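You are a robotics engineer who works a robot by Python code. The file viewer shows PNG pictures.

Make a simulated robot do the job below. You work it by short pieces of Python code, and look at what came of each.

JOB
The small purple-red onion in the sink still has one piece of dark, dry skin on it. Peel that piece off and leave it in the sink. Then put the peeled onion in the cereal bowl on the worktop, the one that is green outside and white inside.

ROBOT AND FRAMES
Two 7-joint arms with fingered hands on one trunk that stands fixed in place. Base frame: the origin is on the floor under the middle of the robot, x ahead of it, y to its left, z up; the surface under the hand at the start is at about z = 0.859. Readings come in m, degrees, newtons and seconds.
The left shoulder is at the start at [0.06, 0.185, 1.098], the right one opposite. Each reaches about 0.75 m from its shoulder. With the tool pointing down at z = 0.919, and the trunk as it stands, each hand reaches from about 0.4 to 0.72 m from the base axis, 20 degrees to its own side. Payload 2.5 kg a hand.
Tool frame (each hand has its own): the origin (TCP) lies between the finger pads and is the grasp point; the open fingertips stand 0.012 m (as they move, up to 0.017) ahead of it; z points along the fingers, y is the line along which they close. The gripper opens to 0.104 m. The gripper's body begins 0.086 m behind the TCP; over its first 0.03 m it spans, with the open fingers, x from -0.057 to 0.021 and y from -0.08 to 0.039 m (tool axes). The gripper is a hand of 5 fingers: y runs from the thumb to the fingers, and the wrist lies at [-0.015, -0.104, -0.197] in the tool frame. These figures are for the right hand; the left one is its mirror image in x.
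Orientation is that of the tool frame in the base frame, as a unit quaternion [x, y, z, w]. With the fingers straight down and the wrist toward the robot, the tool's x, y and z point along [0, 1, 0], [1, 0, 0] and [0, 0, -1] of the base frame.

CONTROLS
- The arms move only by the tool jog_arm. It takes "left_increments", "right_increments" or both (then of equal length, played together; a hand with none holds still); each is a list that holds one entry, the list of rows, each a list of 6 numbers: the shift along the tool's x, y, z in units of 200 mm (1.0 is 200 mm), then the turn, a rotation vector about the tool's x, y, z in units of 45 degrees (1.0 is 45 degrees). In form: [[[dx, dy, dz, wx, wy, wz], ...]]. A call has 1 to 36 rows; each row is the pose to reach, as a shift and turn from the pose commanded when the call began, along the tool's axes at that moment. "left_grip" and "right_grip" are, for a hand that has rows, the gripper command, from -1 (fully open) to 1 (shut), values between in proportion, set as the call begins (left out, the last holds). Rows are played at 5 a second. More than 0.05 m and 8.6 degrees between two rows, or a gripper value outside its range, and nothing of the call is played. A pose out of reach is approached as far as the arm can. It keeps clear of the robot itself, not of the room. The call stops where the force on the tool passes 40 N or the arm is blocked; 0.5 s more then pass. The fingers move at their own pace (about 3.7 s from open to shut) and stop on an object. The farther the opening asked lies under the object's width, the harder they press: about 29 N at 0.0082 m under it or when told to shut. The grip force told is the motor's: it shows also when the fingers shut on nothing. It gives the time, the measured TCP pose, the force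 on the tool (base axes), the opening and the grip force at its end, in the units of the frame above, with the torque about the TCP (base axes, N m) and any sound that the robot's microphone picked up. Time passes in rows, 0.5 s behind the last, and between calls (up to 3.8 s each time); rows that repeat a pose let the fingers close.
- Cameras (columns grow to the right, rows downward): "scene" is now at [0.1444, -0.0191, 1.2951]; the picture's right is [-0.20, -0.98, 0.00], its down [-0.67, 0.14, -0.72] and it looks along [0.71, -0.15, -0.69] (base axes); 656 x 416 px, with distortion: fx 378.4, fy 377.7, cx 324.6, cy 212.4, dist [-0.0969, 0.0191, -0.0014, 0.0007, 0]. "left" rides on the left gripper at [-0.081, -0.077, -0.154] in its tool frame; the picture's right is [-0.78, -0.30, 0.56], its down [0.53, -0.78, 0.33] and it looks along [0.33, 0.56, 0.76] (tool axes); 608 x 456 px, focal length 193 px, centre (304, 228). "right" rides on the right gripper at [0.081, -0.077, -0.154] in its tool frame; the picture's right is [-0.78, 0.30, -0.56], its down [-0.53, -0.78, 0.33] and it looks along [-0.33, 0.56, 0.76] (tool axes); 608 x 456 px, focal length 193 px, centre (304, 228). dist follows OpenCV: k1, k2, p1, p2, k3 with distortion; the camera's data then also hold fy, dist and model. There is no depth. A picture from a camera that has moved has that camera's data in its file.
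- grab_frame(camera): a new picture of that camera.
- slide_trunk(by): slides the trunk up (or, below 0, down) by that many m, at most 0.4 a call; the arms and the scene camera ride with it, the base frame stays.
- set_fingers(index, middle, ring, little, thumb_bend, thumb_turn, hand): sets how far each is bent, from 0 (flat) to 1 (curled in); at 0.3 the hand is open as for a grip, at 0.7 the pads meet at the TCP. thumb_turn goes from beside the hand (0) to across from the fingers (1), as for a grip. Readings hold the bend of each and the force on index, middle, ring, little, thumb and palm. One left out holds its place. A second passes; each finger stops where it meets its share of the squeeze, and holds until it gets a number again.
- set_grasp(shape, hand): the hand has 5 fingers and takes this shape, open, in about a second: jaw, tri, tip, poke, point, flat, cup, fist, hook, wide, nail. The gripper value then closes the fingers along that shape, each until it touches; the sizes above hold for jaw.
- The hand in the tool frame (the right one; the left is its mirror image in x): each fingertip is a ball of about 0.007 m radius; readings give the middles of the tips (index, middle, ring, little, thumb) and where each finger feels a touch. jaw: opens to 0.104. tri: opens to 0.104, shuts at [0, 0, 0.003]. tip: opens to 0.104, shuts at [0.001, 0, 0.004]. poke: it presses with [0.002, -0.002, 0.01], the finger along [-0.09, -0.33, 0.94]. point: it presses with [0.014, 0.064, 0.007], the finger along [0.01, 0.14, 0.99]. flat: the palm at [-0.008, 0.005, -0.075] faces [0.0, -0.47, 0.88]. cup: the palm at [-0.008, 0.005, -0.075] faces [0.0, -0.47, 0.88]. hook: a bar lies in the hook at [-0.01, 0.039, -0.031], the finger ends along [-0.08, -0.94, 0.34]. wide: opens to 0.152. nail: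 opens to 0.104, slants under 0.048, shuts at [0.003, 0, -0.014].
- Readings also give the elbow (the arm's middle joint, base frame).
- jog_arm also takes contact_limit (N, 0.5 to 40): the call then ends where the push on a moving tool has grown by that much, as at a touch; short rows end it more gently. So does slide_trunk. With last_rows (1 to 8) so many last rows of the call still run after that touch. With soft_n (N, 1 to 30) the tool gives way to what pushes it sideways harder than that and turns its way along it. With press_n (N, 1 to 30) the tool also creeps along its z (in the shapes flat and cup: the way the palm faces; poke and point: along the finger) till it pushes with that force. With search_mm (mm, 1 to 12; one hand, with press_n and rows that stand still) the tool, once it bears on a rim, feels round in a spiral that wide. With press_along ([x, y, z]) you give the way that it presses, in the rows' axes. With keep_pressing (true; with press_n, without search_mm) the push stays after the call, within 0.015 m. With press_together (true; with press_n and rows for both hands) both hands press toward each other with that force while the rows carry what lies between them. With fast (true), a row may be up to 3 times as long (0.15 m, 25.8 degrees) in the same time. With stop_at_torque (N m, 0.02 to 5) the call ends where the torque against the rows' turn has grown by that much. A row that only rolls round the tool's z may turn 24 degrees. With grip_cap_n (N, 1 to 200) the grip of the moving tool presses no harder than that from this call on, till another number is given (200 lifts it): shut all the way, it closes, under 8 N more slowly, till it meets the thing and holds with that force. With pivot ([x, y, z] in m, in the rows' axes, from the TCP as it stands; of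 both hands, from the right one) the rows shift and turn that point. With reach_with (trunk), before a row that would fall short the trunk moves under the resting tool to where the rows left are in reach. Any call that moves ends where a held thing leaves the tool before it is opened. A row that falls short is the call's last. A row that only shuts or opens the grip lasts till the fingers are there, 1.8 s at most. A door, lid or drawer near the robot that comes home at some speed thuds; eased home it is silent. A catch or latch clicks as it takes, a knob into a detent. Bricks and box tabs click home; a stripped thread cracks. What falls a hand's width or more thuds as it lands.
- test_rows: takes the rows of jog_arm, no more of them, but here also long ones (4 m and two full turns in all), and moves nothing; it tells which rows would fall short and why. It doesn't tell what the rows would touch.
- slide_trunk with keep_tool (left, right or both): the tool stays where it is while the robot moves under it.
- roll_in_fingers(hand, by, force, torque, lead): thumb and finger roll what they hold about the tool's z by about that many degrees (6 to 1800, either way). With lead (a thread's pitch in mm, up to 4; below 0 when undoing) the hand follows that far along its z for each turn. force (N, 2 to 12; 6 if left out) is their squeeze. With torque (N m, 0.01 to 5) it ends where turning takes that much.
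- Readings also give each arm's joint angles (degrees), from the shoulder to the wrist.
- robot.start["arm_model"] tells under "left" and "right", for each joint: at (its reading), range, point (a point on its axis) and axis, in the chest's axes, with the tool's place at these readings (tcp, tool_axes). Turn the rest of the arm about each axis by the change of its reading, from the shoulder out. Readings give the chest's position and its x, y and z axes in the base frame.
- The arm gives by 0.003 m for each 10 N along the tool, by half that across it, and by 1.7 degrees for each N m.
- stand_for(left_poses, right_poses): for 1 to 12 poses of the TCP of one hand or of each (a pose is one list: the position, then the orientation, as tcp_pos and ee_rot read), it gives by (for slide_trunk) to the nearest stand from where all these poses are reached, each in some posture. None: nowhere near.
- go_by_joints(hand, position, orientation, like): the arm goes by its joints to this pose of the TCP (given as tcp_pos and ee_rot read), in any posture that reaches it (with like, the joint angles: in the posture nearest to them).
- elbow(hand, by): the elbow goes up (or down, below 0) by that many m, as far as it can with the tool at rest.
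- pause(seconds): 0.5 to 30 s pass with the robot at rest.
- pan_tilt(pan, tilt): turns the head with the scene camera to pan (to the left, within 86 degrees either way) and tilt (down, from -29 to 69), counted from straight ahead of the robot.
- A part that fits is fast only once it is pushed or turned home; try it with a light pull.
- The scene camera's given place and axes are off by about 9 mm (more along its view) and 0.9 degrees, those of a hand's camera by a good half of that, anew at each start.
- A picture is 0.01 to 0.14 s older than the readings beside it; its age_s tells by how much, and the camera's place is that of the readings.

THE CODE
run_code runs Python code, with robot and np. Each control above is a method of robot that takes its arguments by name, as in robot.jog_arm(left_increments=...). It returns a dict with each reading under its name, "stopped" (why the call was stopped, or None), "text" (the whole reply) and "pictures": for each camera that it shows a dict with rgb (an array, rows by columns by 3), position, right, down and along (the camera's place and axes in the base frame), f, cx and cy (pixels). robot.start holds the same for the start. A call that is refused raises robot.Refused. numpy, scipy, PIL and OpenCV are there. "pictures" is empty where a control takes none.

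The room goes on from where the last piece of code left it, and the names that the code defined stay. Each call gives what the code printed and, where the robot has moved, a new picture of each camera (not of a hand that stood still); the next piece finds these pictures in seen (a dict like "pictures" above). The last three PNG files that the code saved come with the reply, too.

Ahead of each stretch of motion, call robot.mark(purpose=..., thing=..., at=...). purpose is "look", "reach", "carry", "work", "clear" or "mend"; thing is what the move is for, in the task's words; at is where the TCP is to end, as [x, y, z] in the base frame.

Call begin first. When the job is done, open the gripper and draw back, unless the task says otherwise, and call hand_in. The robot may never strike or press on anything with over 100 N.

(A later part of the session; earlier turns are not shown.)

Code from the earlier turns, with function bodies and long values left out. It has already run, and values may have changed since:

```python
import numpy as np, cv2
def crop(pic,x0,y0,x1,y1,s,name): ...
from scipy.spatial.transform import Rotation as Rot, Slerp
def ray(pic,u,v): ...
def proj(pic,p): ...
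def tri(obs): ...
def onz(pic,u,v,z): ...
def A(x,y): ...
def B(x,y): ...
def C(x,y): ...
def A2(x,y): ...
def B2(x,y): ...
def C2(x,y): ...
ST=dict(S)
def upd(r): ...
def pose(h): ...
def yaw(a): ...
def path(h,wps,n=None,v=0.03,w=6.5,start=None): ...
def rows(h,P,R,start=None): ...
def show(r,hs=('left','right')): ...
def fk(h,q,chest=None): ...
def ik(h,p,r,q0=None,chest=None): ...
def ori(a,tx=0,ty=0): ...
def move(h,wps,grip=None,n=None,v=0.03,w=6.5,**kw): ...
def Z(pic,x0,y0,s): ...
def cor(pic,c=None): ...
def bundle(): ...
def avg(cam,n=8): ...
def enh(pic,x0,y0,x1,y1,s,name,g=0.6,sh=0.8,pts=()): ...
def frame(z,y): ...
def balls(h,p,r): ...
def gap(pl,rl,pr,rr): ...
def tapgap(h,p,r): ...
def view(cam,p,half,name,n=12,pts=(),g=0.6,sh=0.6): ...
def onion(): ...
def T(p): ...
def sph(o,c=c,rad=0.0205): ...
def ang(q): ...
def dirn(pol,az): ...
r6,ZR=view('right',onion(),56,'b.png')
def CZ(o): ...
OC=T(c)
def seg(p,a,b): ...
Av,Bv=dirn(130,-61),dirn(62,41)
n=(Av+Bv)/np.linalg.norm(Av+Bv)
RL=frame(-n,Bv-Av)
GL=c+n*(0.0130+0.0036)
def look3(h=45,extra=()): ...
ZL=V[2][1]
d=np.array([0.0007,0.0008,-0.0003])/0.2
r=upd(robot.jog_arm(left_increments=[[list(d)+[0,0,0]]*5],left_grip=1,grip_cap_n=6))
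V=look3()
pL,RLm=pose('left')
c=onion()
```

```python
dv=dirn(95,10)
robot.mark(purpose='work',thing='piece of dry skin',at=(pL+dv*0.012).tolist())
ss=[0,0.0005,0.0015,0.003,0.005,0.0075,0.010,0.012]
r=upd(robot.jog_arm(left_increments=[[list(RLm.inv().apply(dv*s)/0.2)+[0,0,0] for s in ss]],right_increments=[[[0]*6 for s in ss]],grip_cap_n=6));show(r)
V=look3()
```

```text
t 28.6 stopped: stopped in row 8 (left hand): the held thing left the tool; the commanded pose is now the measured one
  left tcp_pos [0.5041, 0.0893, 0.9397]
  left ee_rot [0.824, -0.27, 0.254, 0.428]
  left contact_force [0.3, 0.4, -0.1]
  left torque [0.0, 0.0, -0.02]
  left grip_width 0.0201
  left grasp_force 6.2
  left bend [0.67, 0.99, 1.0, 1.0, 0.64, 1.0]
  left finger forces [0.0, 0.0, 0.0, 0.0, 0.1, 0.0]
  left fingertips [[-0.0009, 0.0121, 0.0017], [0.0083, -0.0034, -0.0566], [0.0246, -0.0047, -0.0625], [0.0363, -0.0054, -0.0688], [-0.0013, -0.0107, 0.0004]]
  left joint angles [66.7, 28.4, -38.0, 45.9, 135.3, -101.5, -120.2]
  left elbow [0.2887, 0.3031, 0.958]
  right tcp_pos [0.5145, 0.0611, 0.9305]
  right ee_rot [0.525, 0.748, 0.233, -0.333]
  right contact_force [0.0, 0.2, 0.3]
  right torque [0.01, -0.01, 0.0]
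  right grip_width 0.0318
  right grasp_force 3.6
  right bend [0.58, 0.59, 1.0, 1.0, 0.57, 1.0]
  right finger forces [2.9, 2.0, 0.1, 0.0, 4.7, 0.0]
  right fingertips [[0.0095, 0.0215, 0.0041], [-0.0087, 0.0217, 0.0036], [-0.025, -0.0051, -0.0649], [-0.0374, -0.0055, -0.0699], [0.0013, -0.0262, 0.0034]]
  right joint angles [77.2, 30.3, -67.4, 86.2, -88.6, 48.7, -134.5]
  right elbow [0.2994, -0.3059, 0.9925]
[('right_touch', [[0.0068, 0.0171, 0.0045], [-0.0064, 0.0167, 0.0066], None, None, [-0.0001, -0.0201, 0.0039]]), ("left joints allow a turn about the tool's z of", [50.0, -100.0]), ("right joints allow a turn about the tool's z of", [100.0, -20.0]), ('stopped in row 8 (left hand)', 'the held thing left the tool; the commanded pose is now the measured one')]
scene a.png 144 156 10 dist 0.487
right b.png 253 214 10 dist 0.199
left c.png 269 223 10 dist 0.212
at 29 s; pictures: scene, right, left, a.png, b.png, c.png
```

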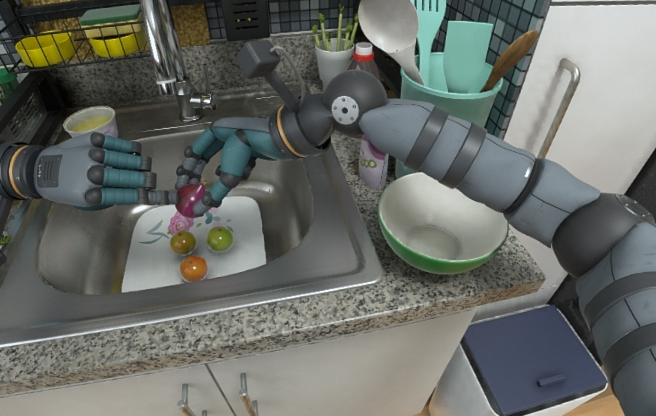

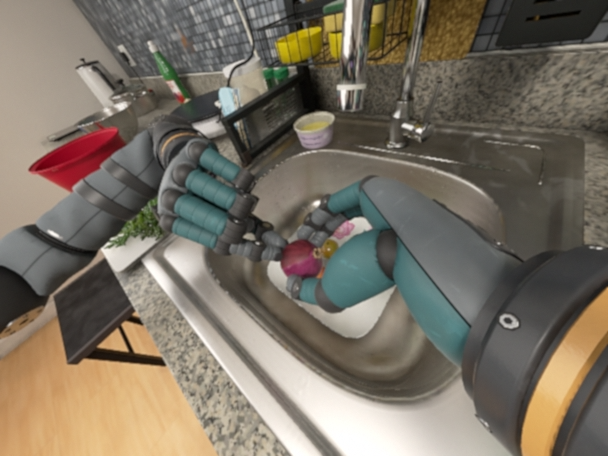

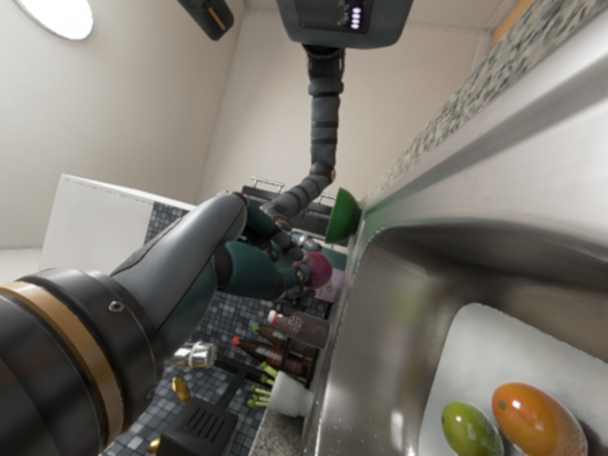

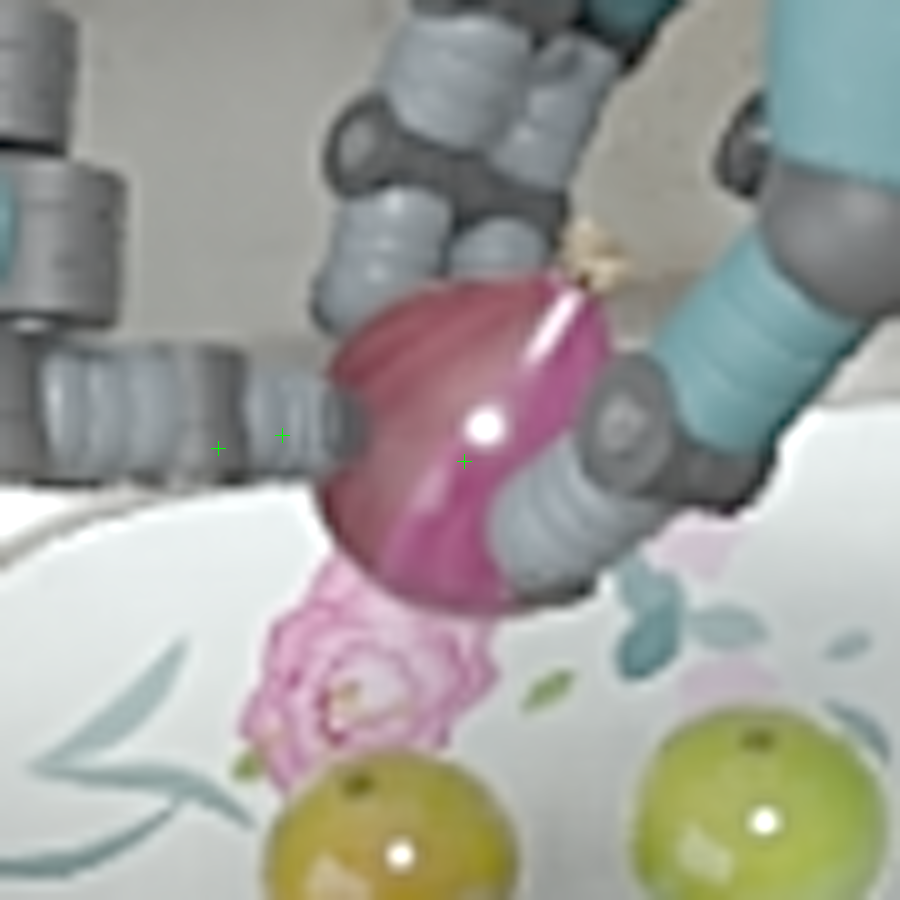

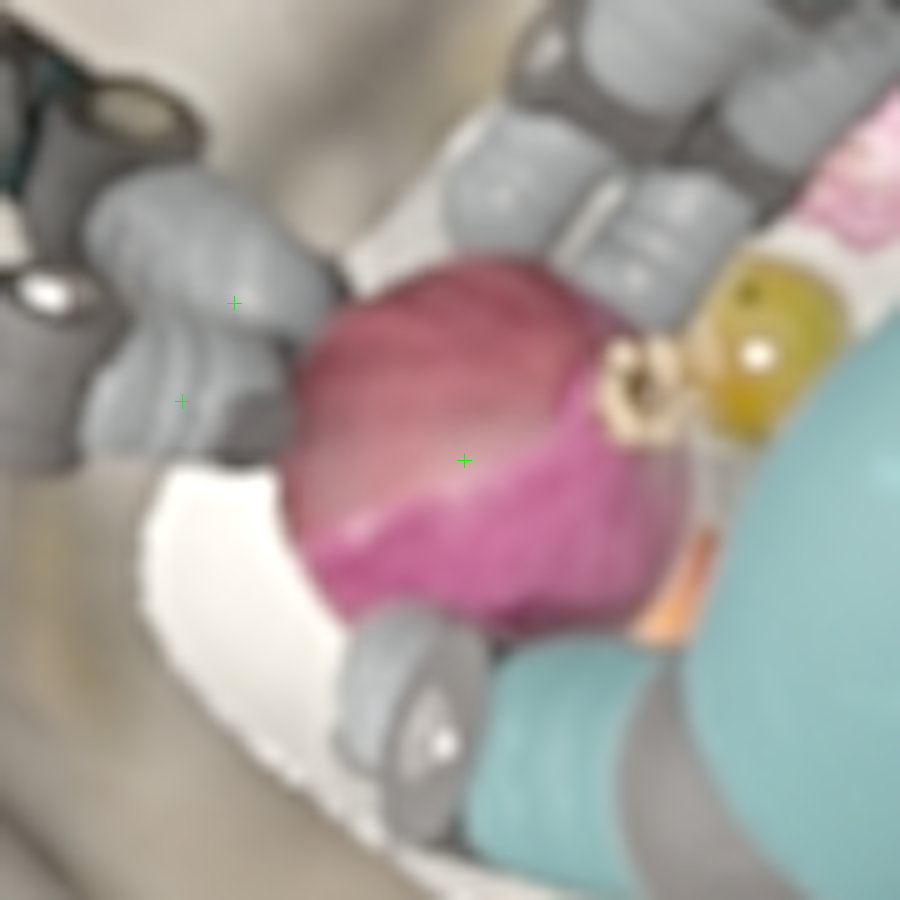

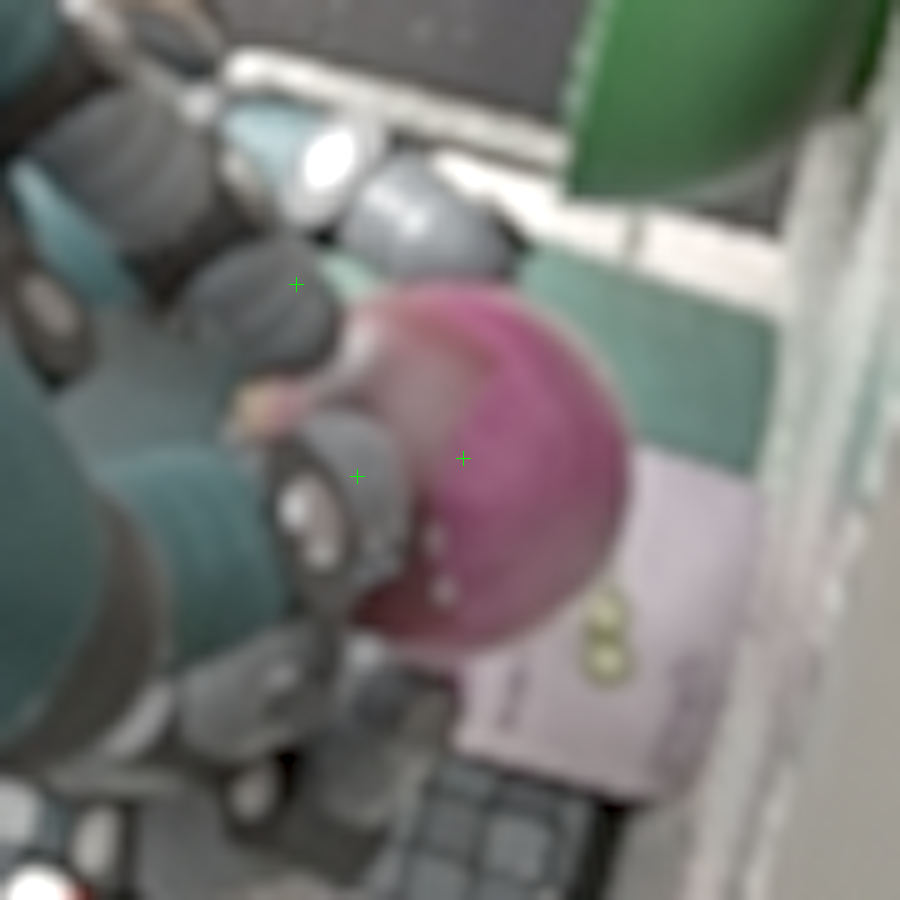

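```python
(s7,ZS),(r7,ZR),(l7,ZL)=V
pR,RR=pose('right');pL,RLm=pose('left')
enh(r7,267,221,341,295,12,'a.png');enh(r6,267,221,341,295,12,'b.png');enh(s7,162,166,226,230,14,'c.png')
print(r7['position'],r6['position'],l7['position']-(pL+RLm.apply([-0.081,-0.077,-0.154])))
g=robot.grab_frame(camera='left');print(g['text'][:1500])
```

```text
[ 0.4624 -0.0222  1.0957] [ 0.4628 -0.0212  1.0956] [ 0.0007 -0.0001  0.0005]
taken
at 29 s; pictures: a.png, b.png, c.png
```

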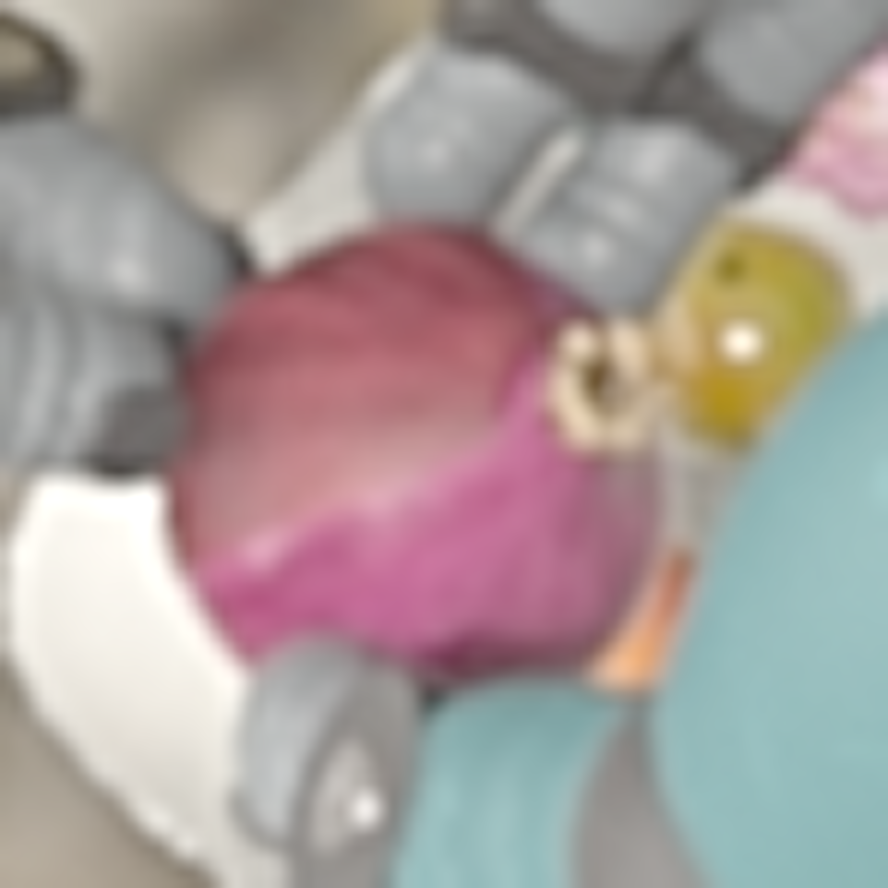

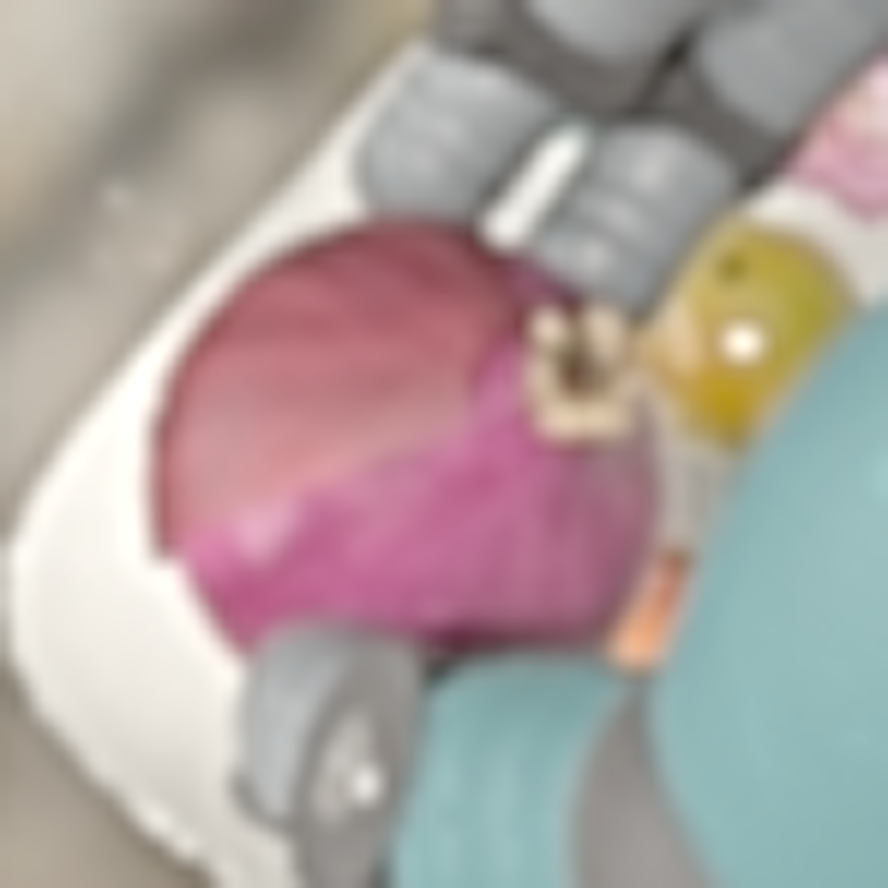

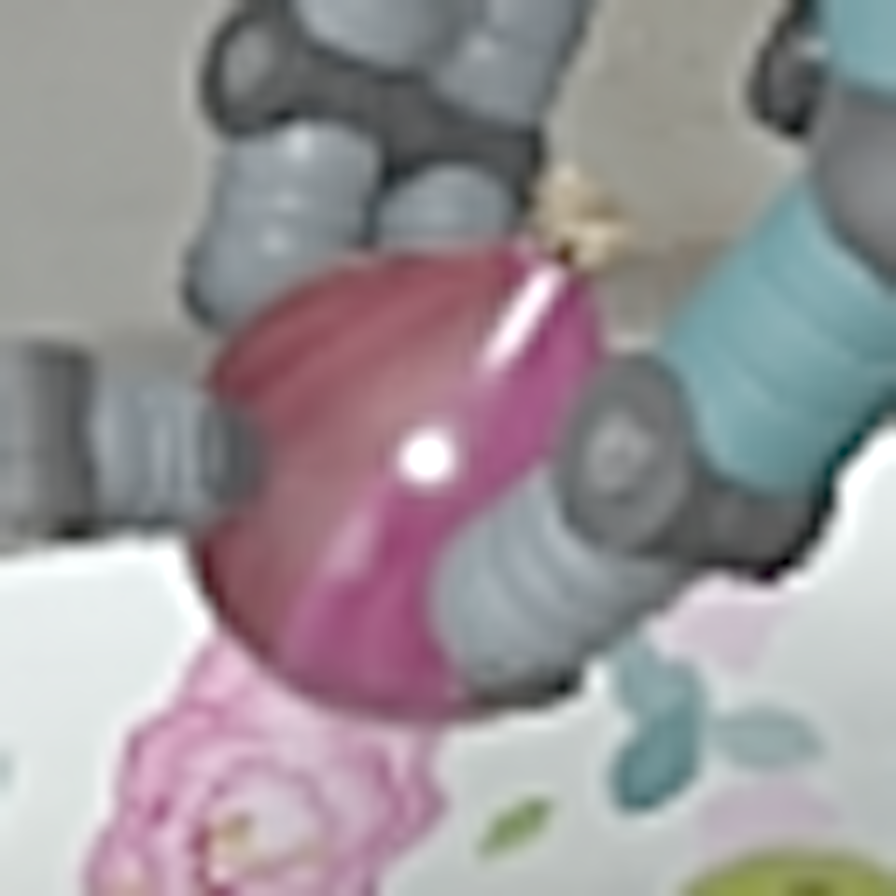

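```python
OC=OC+np.array([-0.0006,-0.0005,-0.0003]);c=np.array([0.515,0.061,0.9308])+RR.apply(OC)
Av,Bv=dirn(128,-60),dirn(62,44);n=(Av+Bv)/np.linalg.norm(Av+Bv);RL=frame(-n,Bv-Av);GL=c+n*(0.0118+0.0036)
print(GL,np.degrees((RL.inv()*RLm).magnitude()))
robot.mark(purpose='mend',thing='piece of dry skin',at=GL.tolist())
P,R=path('left',[(GL,RL)],n=5)
P=np.vstack([[pL+0.001*n]*5,P]);R=Rot.concatenate([RLm]*5+[R])
r=upd(robot.jog_arm(left_increments=rows('left',P,R),right_increments=[[[0]*6]*10],left_grip=0.19,grip_cap_n=9));show(r)
V=look3();pR,RR=pose('right');pL,RLm=pose('left');c=onion();print('onion in left frame',RLm.inv().apply(c-pL))
print(ang(pL+RLm.apply([0,0.0235,0.0042])-c),ang(pL+RLm.apply([0,-0.0225,0.0032])-c))
```

```text
[0.5083 0.0789 0.9325] 2.4825976724237364
t 32.3 stopped: None
  left tcp_pos [0.5081, 0.079, 0.9342]
  left ee_rot [0.826, -0.281, 0.262, 0.412]
  left contact_force [-0.3, 0.0, 0.1]
  left torque [0.0, -0.01, 0.02]
  left grip_width 0.0421
  left grasp_force 0.1
  left bend [0.53, 0.93, 0.95, 0.96, 0.54, 1.0]
  left finger forces [0.0, 0.1, 0.1, 0.1, 0.0, 0.0]
  left fingertips [[0.0, 0.0285, 0.0036], [0.008, -0.0038, -0.047], [0.0253, -0.0069, -0.0553], [0.0354, -0.0086, -0.0609], [-0.0001, -0.0295, 0.0025]]
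  left joint angles [67.3, 27.0, -38.8, 45.4, 133.1, -100.7, -121.9]
  left elbow [0.2896, 0.2924, 0.9585]
  right tcp_pos [0.5145, 0.0609, 0.9304]
  right ee_rot [0.525, 0.748, 0.233, -0.333]
  right contact_force [0.0, -0.4, 0.0]
  right torque [0.03, -0.02, 0.02]
  right grip_width 0.0333
  right grasp_force 5.9
  right bend [0.58, 0.59, 1.0, 1.0, 0.56, 1.0]
  right finger forces [3.0, 2.3, 0.0, 0.0, 5.6, 0.0]
  right fingertips [[0.0095, 0.0215, 0.0041], [-0.0094, 0.0223, 0.0034], [-0.025, -0.0051, -0.0649], [-0.0374, -0.0055, -0.0699], [-0.0005, -0.0255, 0.003]]
  right joint angles [77.2, 30.3, -67.4, 86.2, -88.6, 48.7, -134.5]
  right elbow [0.2963, -0.3038, 0.9957]
[('right_touch', [[0.0068, 0.0167, 0.0054], [-0.0081, 0.0162, 0.0058], None, None, [-0.0004, -0.0204, 0.0034]]), ("left joints allow a turn about the tool's z of", [60.0, -100.0]), ("right joints allow a turn about the tool's z of", [100.0, -20.0])]
scene a.png 145 156 10 dist 0.487
right b.png 254 215 10 dist 0.199
left c.png 264 219 10 dist 0.201
onion in left frame [-0.0016 -0.0008  0.0166]
(57, 46, np.float64(0.0274)) (124, -61, np.float64(0.0255))
at 32 s; pictures: scene, left, a.png, b.png, c.png
```

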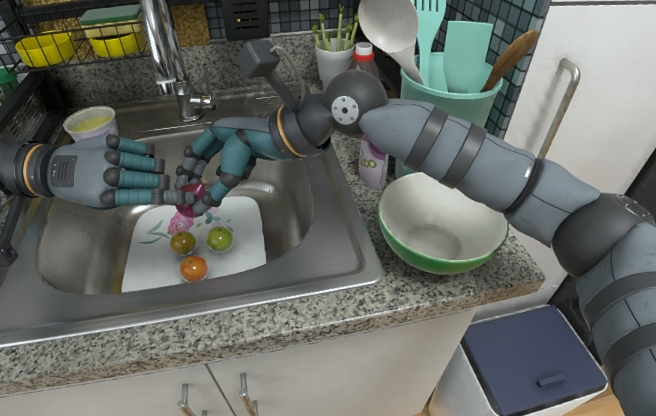

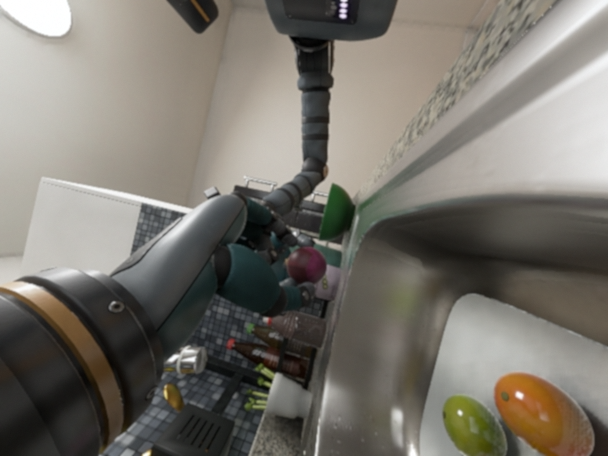

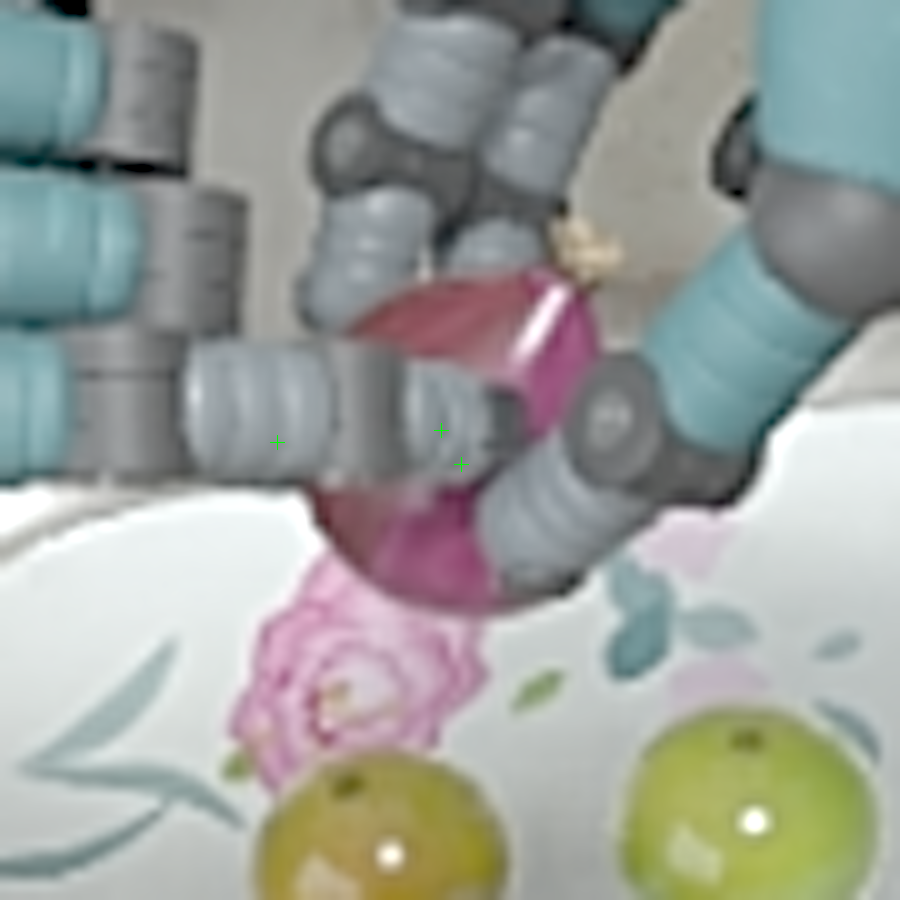

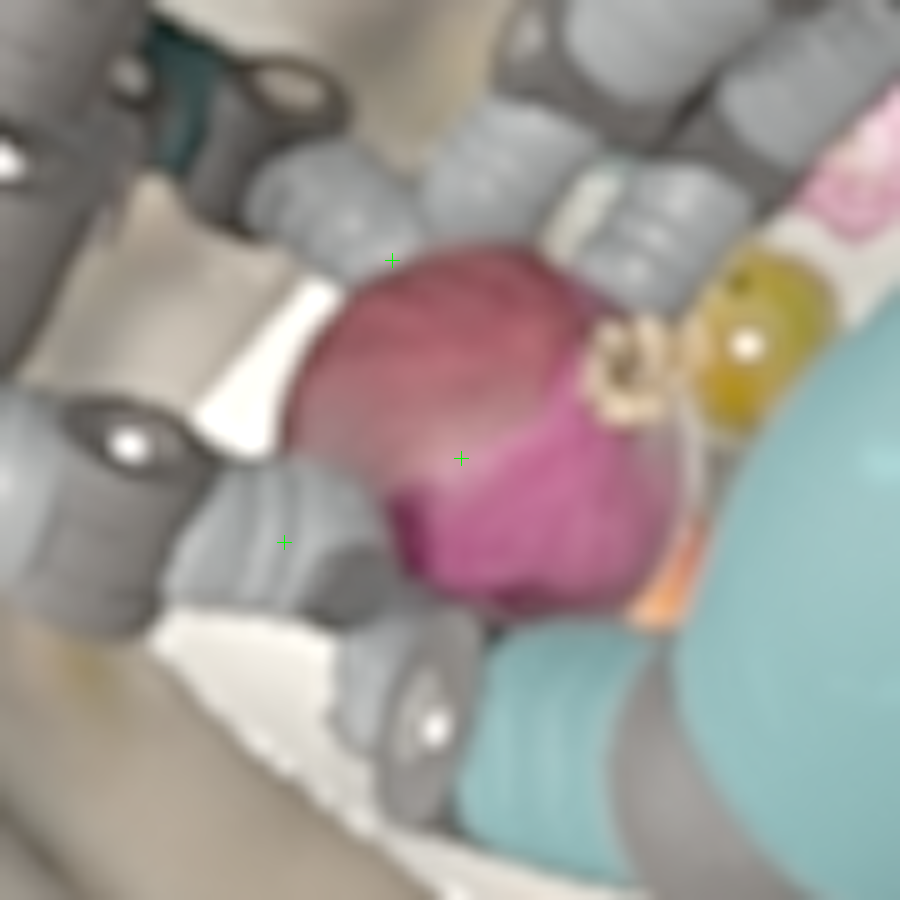

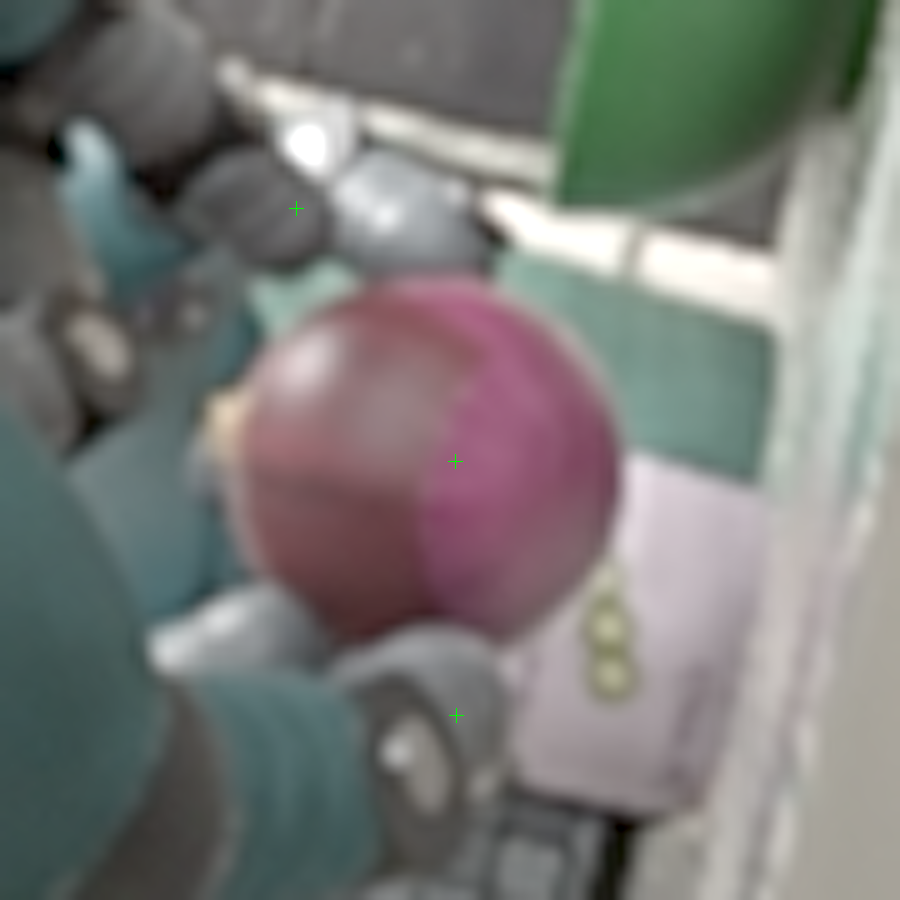

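```python
robot.mark(purpose='reach',thing='piece of dry skin',at=GL.tolist())
r=upd(robot.jog_arm(left_increments=[[[0,0,0.0006/0.2,0,0,0]]*6],left_grip=1,grip_cap_n=3.5));show(r)
V=look3();pR,RR=pose('right');pL,RLm=pose('left');c=onion();print('onion in left frame',RLm.inv().apply(c-pL))
for x in r.get('left_touch') or []:
    if x is not None:print('touch',ang(pL+RLm.apply(x)-c))
```

```text
t 34.1 stopped: None
  left tcp_pos [0.5079, 0.0794, 0.9346]
  left ee_rot [0.826, -0.282, 0.262, 0.413]
  left contact_force [-0.2, 0.8, 0.7]
  left torque [-0.04, -0.02, -0.04]
  left grip_width 0.0272
  left grasp_force 3.7
  left bend [0.57, 0.98, 0.99, 1.0, 0.58, 1.0]
  left finger forces [3.3, 0.1, 0.0, 0.0, 3.1, 0.0]
  left fingertips [[0.0011, 0.0221, 0.0037], [0.0089, -0.0037, -0.0546], [0.025, -0.0065, -0.0606], [0.0371, -0.0082, -0.0669], [-0.0002, -0.0227, 0.0029]]
  left joint angles [67.3, 27.1, -38.8, 45.5, 133.1, -100.7, -121.9]
  left elbow [0.2913, 0.2963, 0.9553]
  right tcp_pos [0.5147, 0.0606, 0.9302]
  right ee_rot [0.525, 0.748, 0.233, -0.333]
  right contact_force [0.7, -0.6, -1.5]
  right torque [-0.01, -0.01, 0.04]
  right grip_width 0.0315
  right grasp_force 6.2
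  right bend [0.58, 0.59, 1.0, 1.0, 0.57, 1.0]
  right finger forces [3.5, 3.0, 0.1, 0.0, 5.6, 0.0]
  right fingertips [[0.0075, 0.0217, 0.0035], [-0.008, 0.0221, 0.0028], [-0.0247, -0.0044, -0.0653], [-0.0374, -0.0055, -0.0699], [0.0011, -0.0262, 0.0024]]
  right joint angles [77.2, 30.3, -67.4, 86.2, -88.6, 48.7, -134.6]
  right elbow [0.3019, -0.3038, 0.9922]
[('left_mean force', [-0.67, 0.6, 0.37]), ('left_touch', [[0.0001, 0.0185, 0.0063], None, None, None, [-0.0001, -0.0184, 0.006]]), ('right_mean force', [0.65, -0.35, -1.02]), ('right_touch', [[0.0062, 0.017, 0.0054], [-0.0078, 0.0171, 0.0052], None, None, [-0.0002, -0.0211, 0.0041]]), ("left joints allow a turn about the tool's z of", [60.0, -100.0])]
scene a.png 145 156 10 dist 0.487
right b.png 254 215 10 dist 0.199
left c.png 264 220 10 dist 0.201
onion in left frame [-0.0016 -0.0011  0.0176]
touch (58, 43, np.float64(0.0227))
touch (124, -59, np.float64(0.0209))
at 34 s; pictures: scene, left, a.png, b.png, c.png
```

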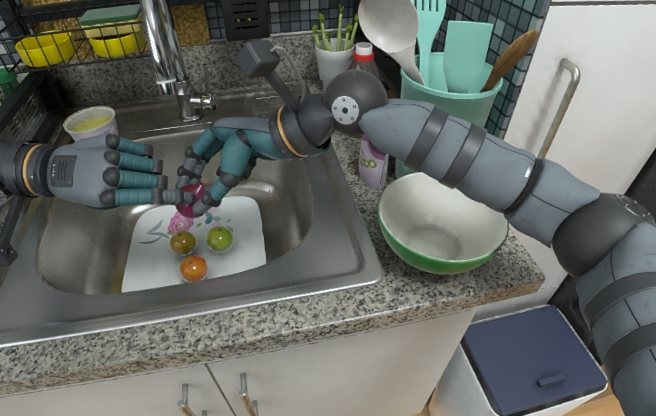

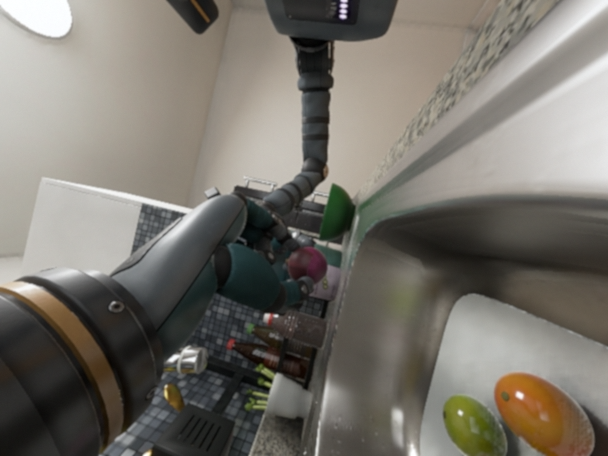

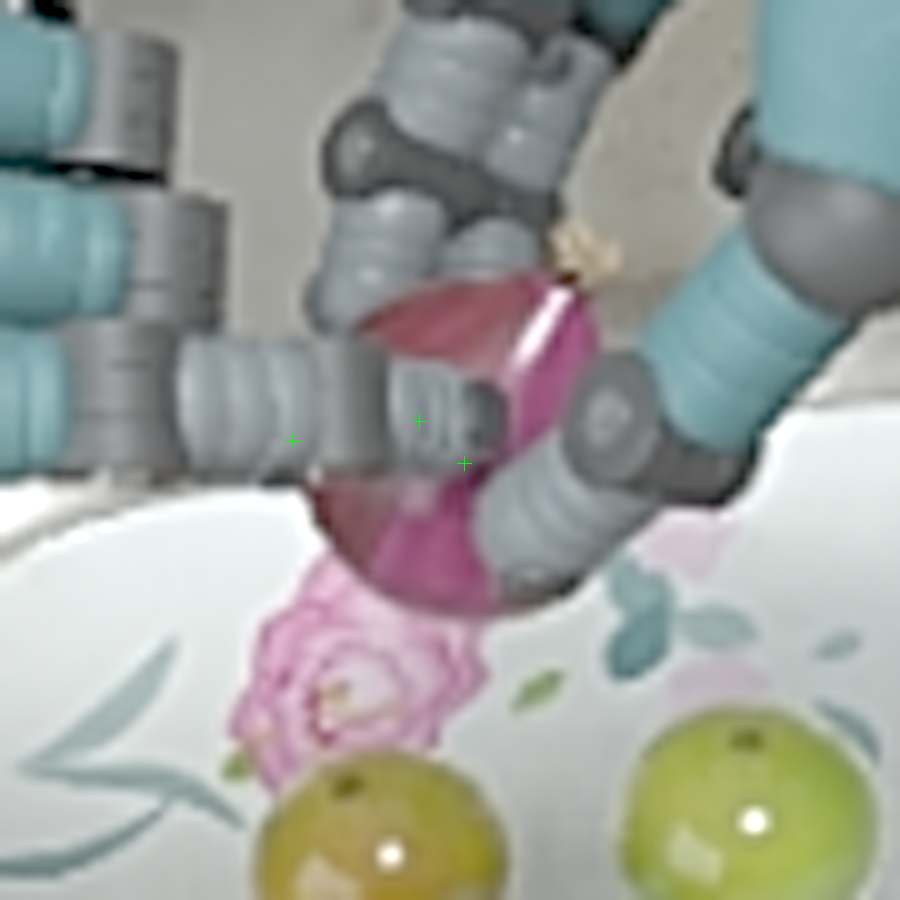

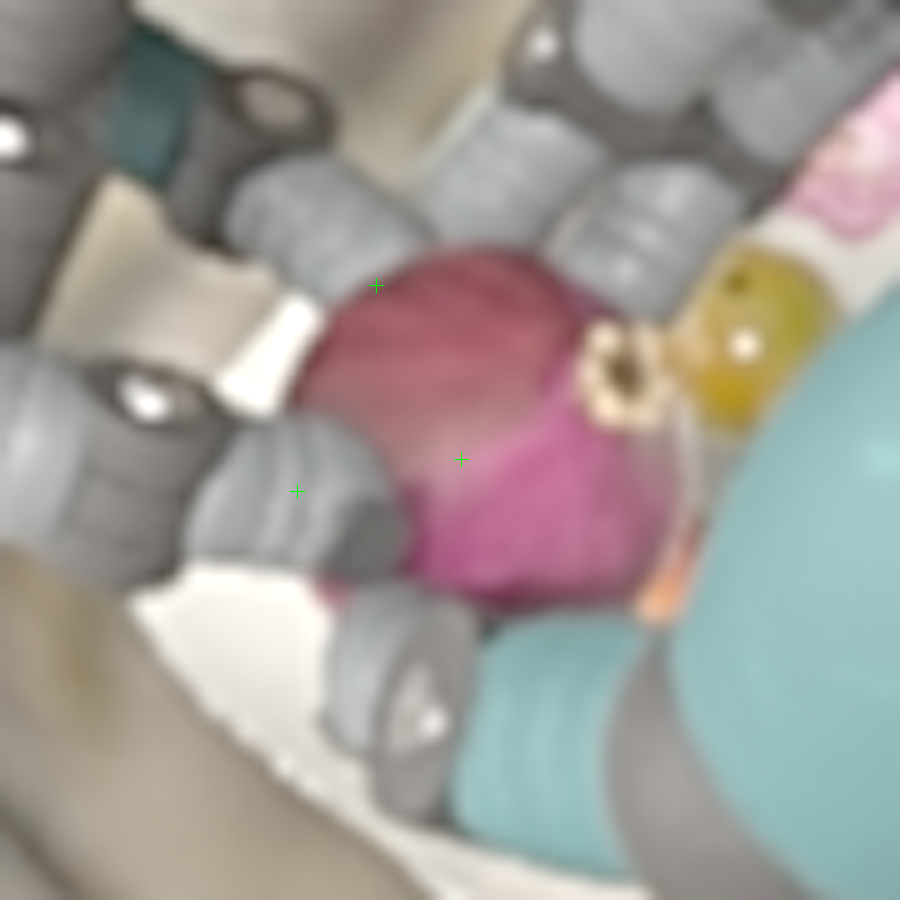

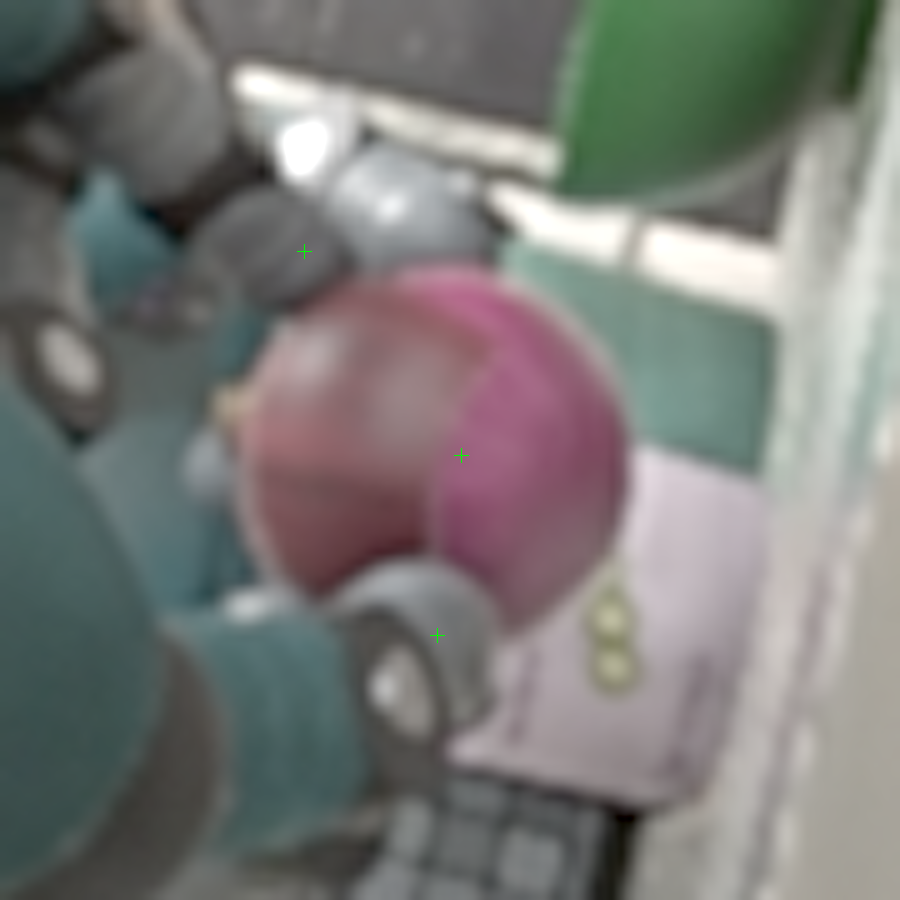

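```python
robot.mark(purpose='work',thing='piece of dry skin',at=pR.tolist())
r=upd(robot.set_fingers(hand='right',index=0.53,middle=0.63));show(r)
V=look3()
```

```text
t 35.0 stopped: None
  left tcp_pos [0.5091, 0.0803, 0.9336]
  left ee_rot [0.826, -0.28, 0.262, 0.413]
  left contact_force [2.6, 1.7, 0.2]
  left torque [-0.02, -0.01, 0.01]
  left grip_width 0.0272
  left grasp_force 3.2
  left bend [0.58, 0.98, 0.99, 1.0, 0.58, 1.0]
  left finger forces [2.4, 0.1, 0.0, 0.1, 4.0, 0.0]
  left fingertips [[0.0002, 0.0213, 0.004], [0.0089, -0.0037, -0.0546], [0.025, -0.0065, -0.0606], [0.0371, -0.0082, -0.0669], [0.0005, -0.0238, 0.0039]]
  left joint angles [67.3, 27.0, -38.8, 45.4, 133.1, -100.7, -121.9]
  left elbow [0.2913, 0.2963, 0.9553]
  right tcp_pos [0.5144, 0.0605, 0.9306]
  right ee_rot [0.525, 0.748, 0.233, -0.333]
  right contact_force [-0.9, -2.4, 0.5]
  right torque [0.01, -0.04, 0.01]
  right grip_width 0.0382
  right grasp_force 3.2
  right bend [0.53, 0.57, 1.0, 1.0, 0.56, 1.0]
  right finger forces [0.0, 2.5, 0.0, 0.0, 3.9, 0.1]
  right fingertips [[0.0077, 0.0293, 0.0042], [-0.0122, 0.0227, 0.0062], [-0.0247, -0.0044, -0.0653], [-0.0374, -0.0055, -0.0699], [-0.0003, -0.0238, 0.0026]]
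  right joint angles [77.2, 30.3, -67.3, 86.3, -88.6, 48.7, -134.5]
  right elbow [0.298, -0.3037, 0.9941]
[('left_mean force', [0.76, 1.22, 0.28]), ('left_touch', [[0.0001, 0.0168, 0.0082], None, None, None, [0.0, -0.0194, 0.007]]), ('right_mean force', [-0.34, -1.45, -0.63]), ('right_touch', [None, [-0.0102, 0.0184, 0.008], None, None, [0.0006, -0.0177, 0.0039]])]
scene a.png 145 156 10 dist 0.487
right b.png 254 215 10 dist 0.199
left c.png 264 219 10 dist 0.202
at 35 s; pictures: scene, right, a.png, b.png, c.png
```

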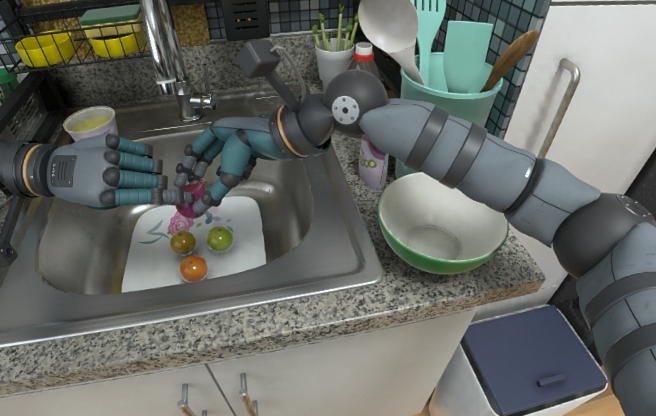

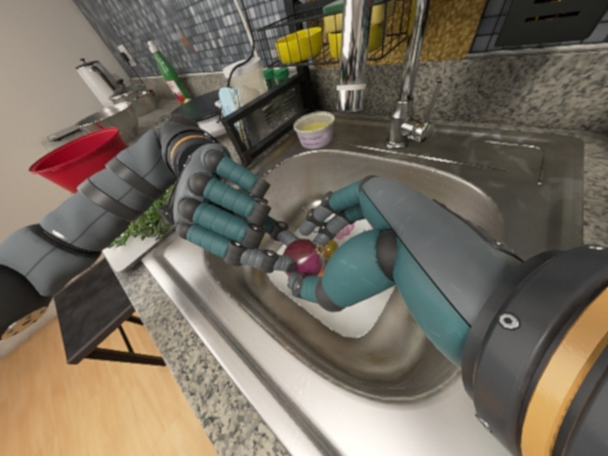

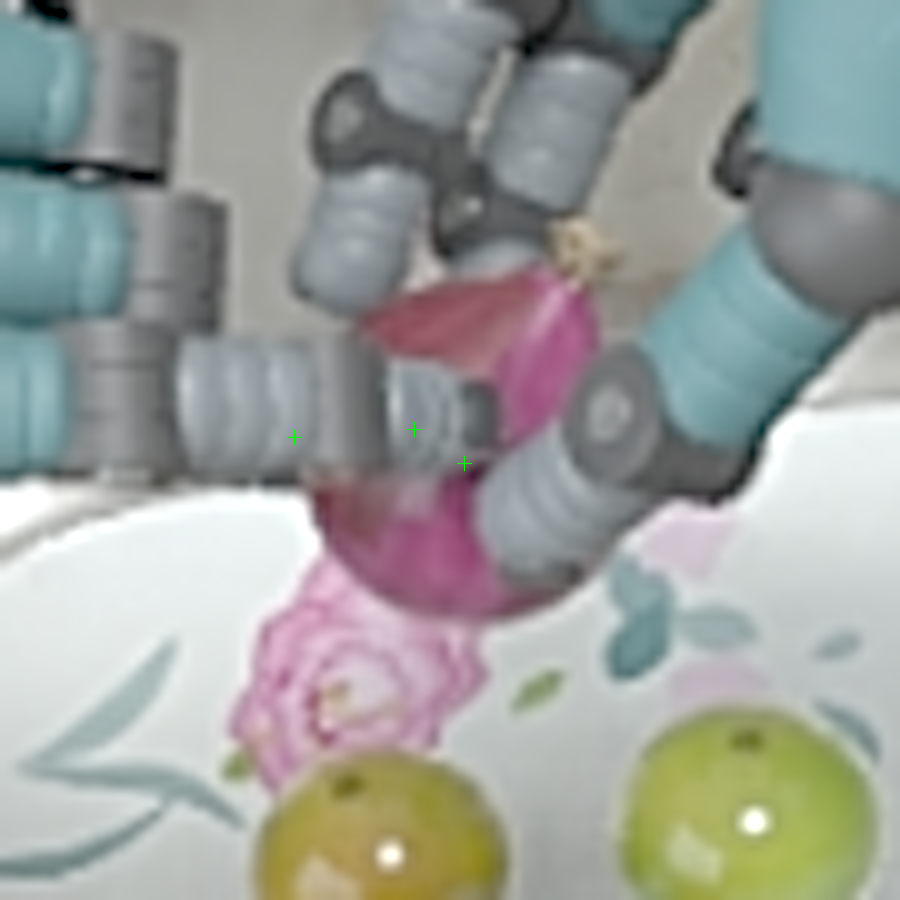

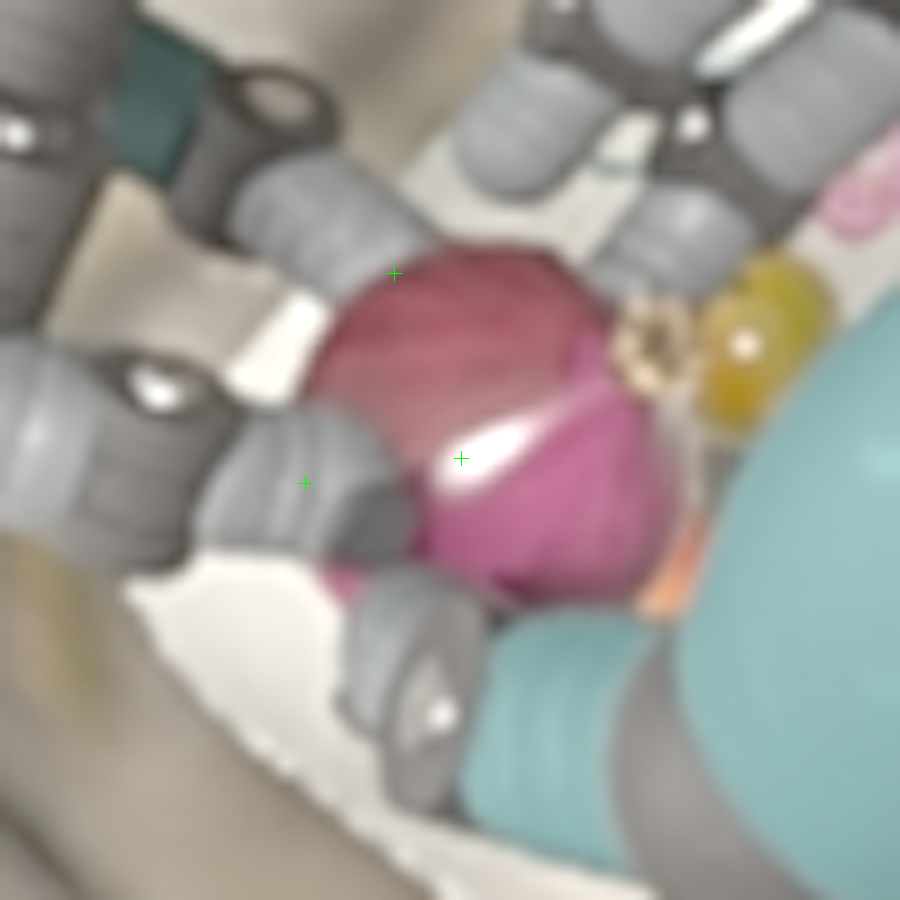

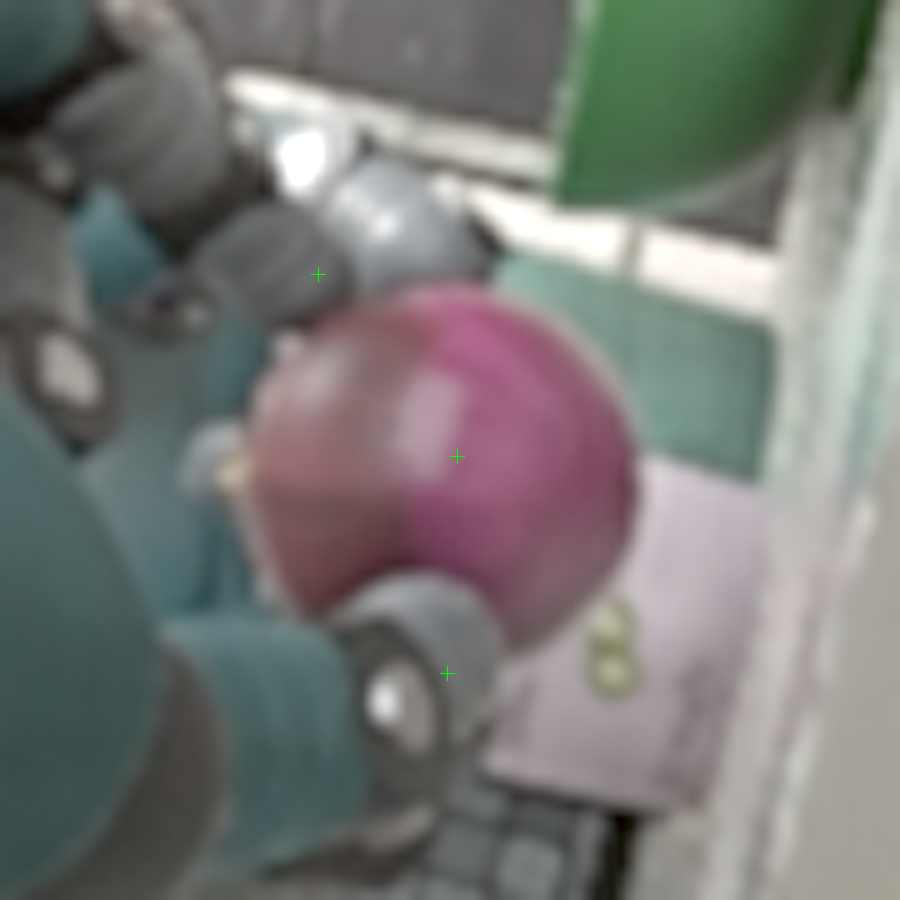

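```python
pR,RR=pose('right');pL,RLm=pose('left')
dv=dirn(88,-3)
robot.mark(purpose='work',thing='piece of dry skin',at=(pL+dv*0.016).tolist())
ss=[0.0006,0.0016,0.0028,0.004,0.005]
r=upd(robot.jog_arm(left_increments=[[list(RLm.inv().apply(dv*s)/0.2)+[0,0,0] for s in ss]]));show(r)
V=look3()
```

```text
t 36.5 stopped: None
  left tcp_pos [0.5075, 0.0824, 0.9371]
  left ee_rot [0.826, -0.28, 0.263, 0.412]
  left contact_force [1.4, 1.8, 0.1]
  left torque [0.04, 0.02, 0.02]
  left grip_width 0.0247
  left grasp_force 3.8
  left bend [0.62, 0.98, 0.99, 1.0, 0.6, 1.0]
  left finger forces [1.4, 0.1, 0.1, 0.0, 2.7, 0.0]
  left fingertips [[-0.0001, 0.0176, 0.0033], [0.0089, -0.0037, -0.0546], [0.025, -0.0063, -0.0613], [0.0371, -0.0082, -0.0669], [0.0008, -0.0208, 0.0036]]
  left joint angles [67.2, 27.6, -38.4, 46.2, 133.3, -100.9, -121.3]
  left elbow [0.2923, 0.2996, 0.9556]
  right tcp_pos [0.5143, 0.0606, 0.9305]
  right ee_rot [0.525, 0.748, 0.233, -0.333]
  right contact_force [-1.2, -2.3, -0.4]
  right torque [0.0, 0.02, 0.02]
  right grip_width 0.0378
  right grasp_force 2.9
  right bend [0.53, 0.56, 1.0, 1.0, 0.56, 1.0]
  right finger forces [0.1, 2.8, 0.0, 0.1, 4.0, 0.1]
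  right fingertips [[0.0077, 0.0293, 0.0042], [-0.0122, 0.0227, 0.0062], [-0.0247, -0.0044, -0.0653], [-0.0374, -0.0055, -0.0699], [0.0001, -0.0228, 0.0027]]
  right joint angles [77.2, 30.3, -67.3, 86.2, -88.5, 48.7, -134.6]
  right elbow [0.298, -0.3037, 0.9941]
[('left_touch', [[-0.0005, 0.0145, 0.0074], None, None, None, [0.0004, -0.0166, 0.0069]]), ('right_touch', [None, [-0.0102, 0.0172, 0.0079], None, None, [0.0003, -0.0188, 0.0035]]), ("left joints allow a turn about the tool's z of", [60.0, -100.0])]
scene a.png 145 156 10 dist 0.487
right b.png 254 215 10 dist 0.199
left c.png 266 221 10 dist 0.205
at 36 s; pictures: scene, left, a.png, b.png, c.png
```

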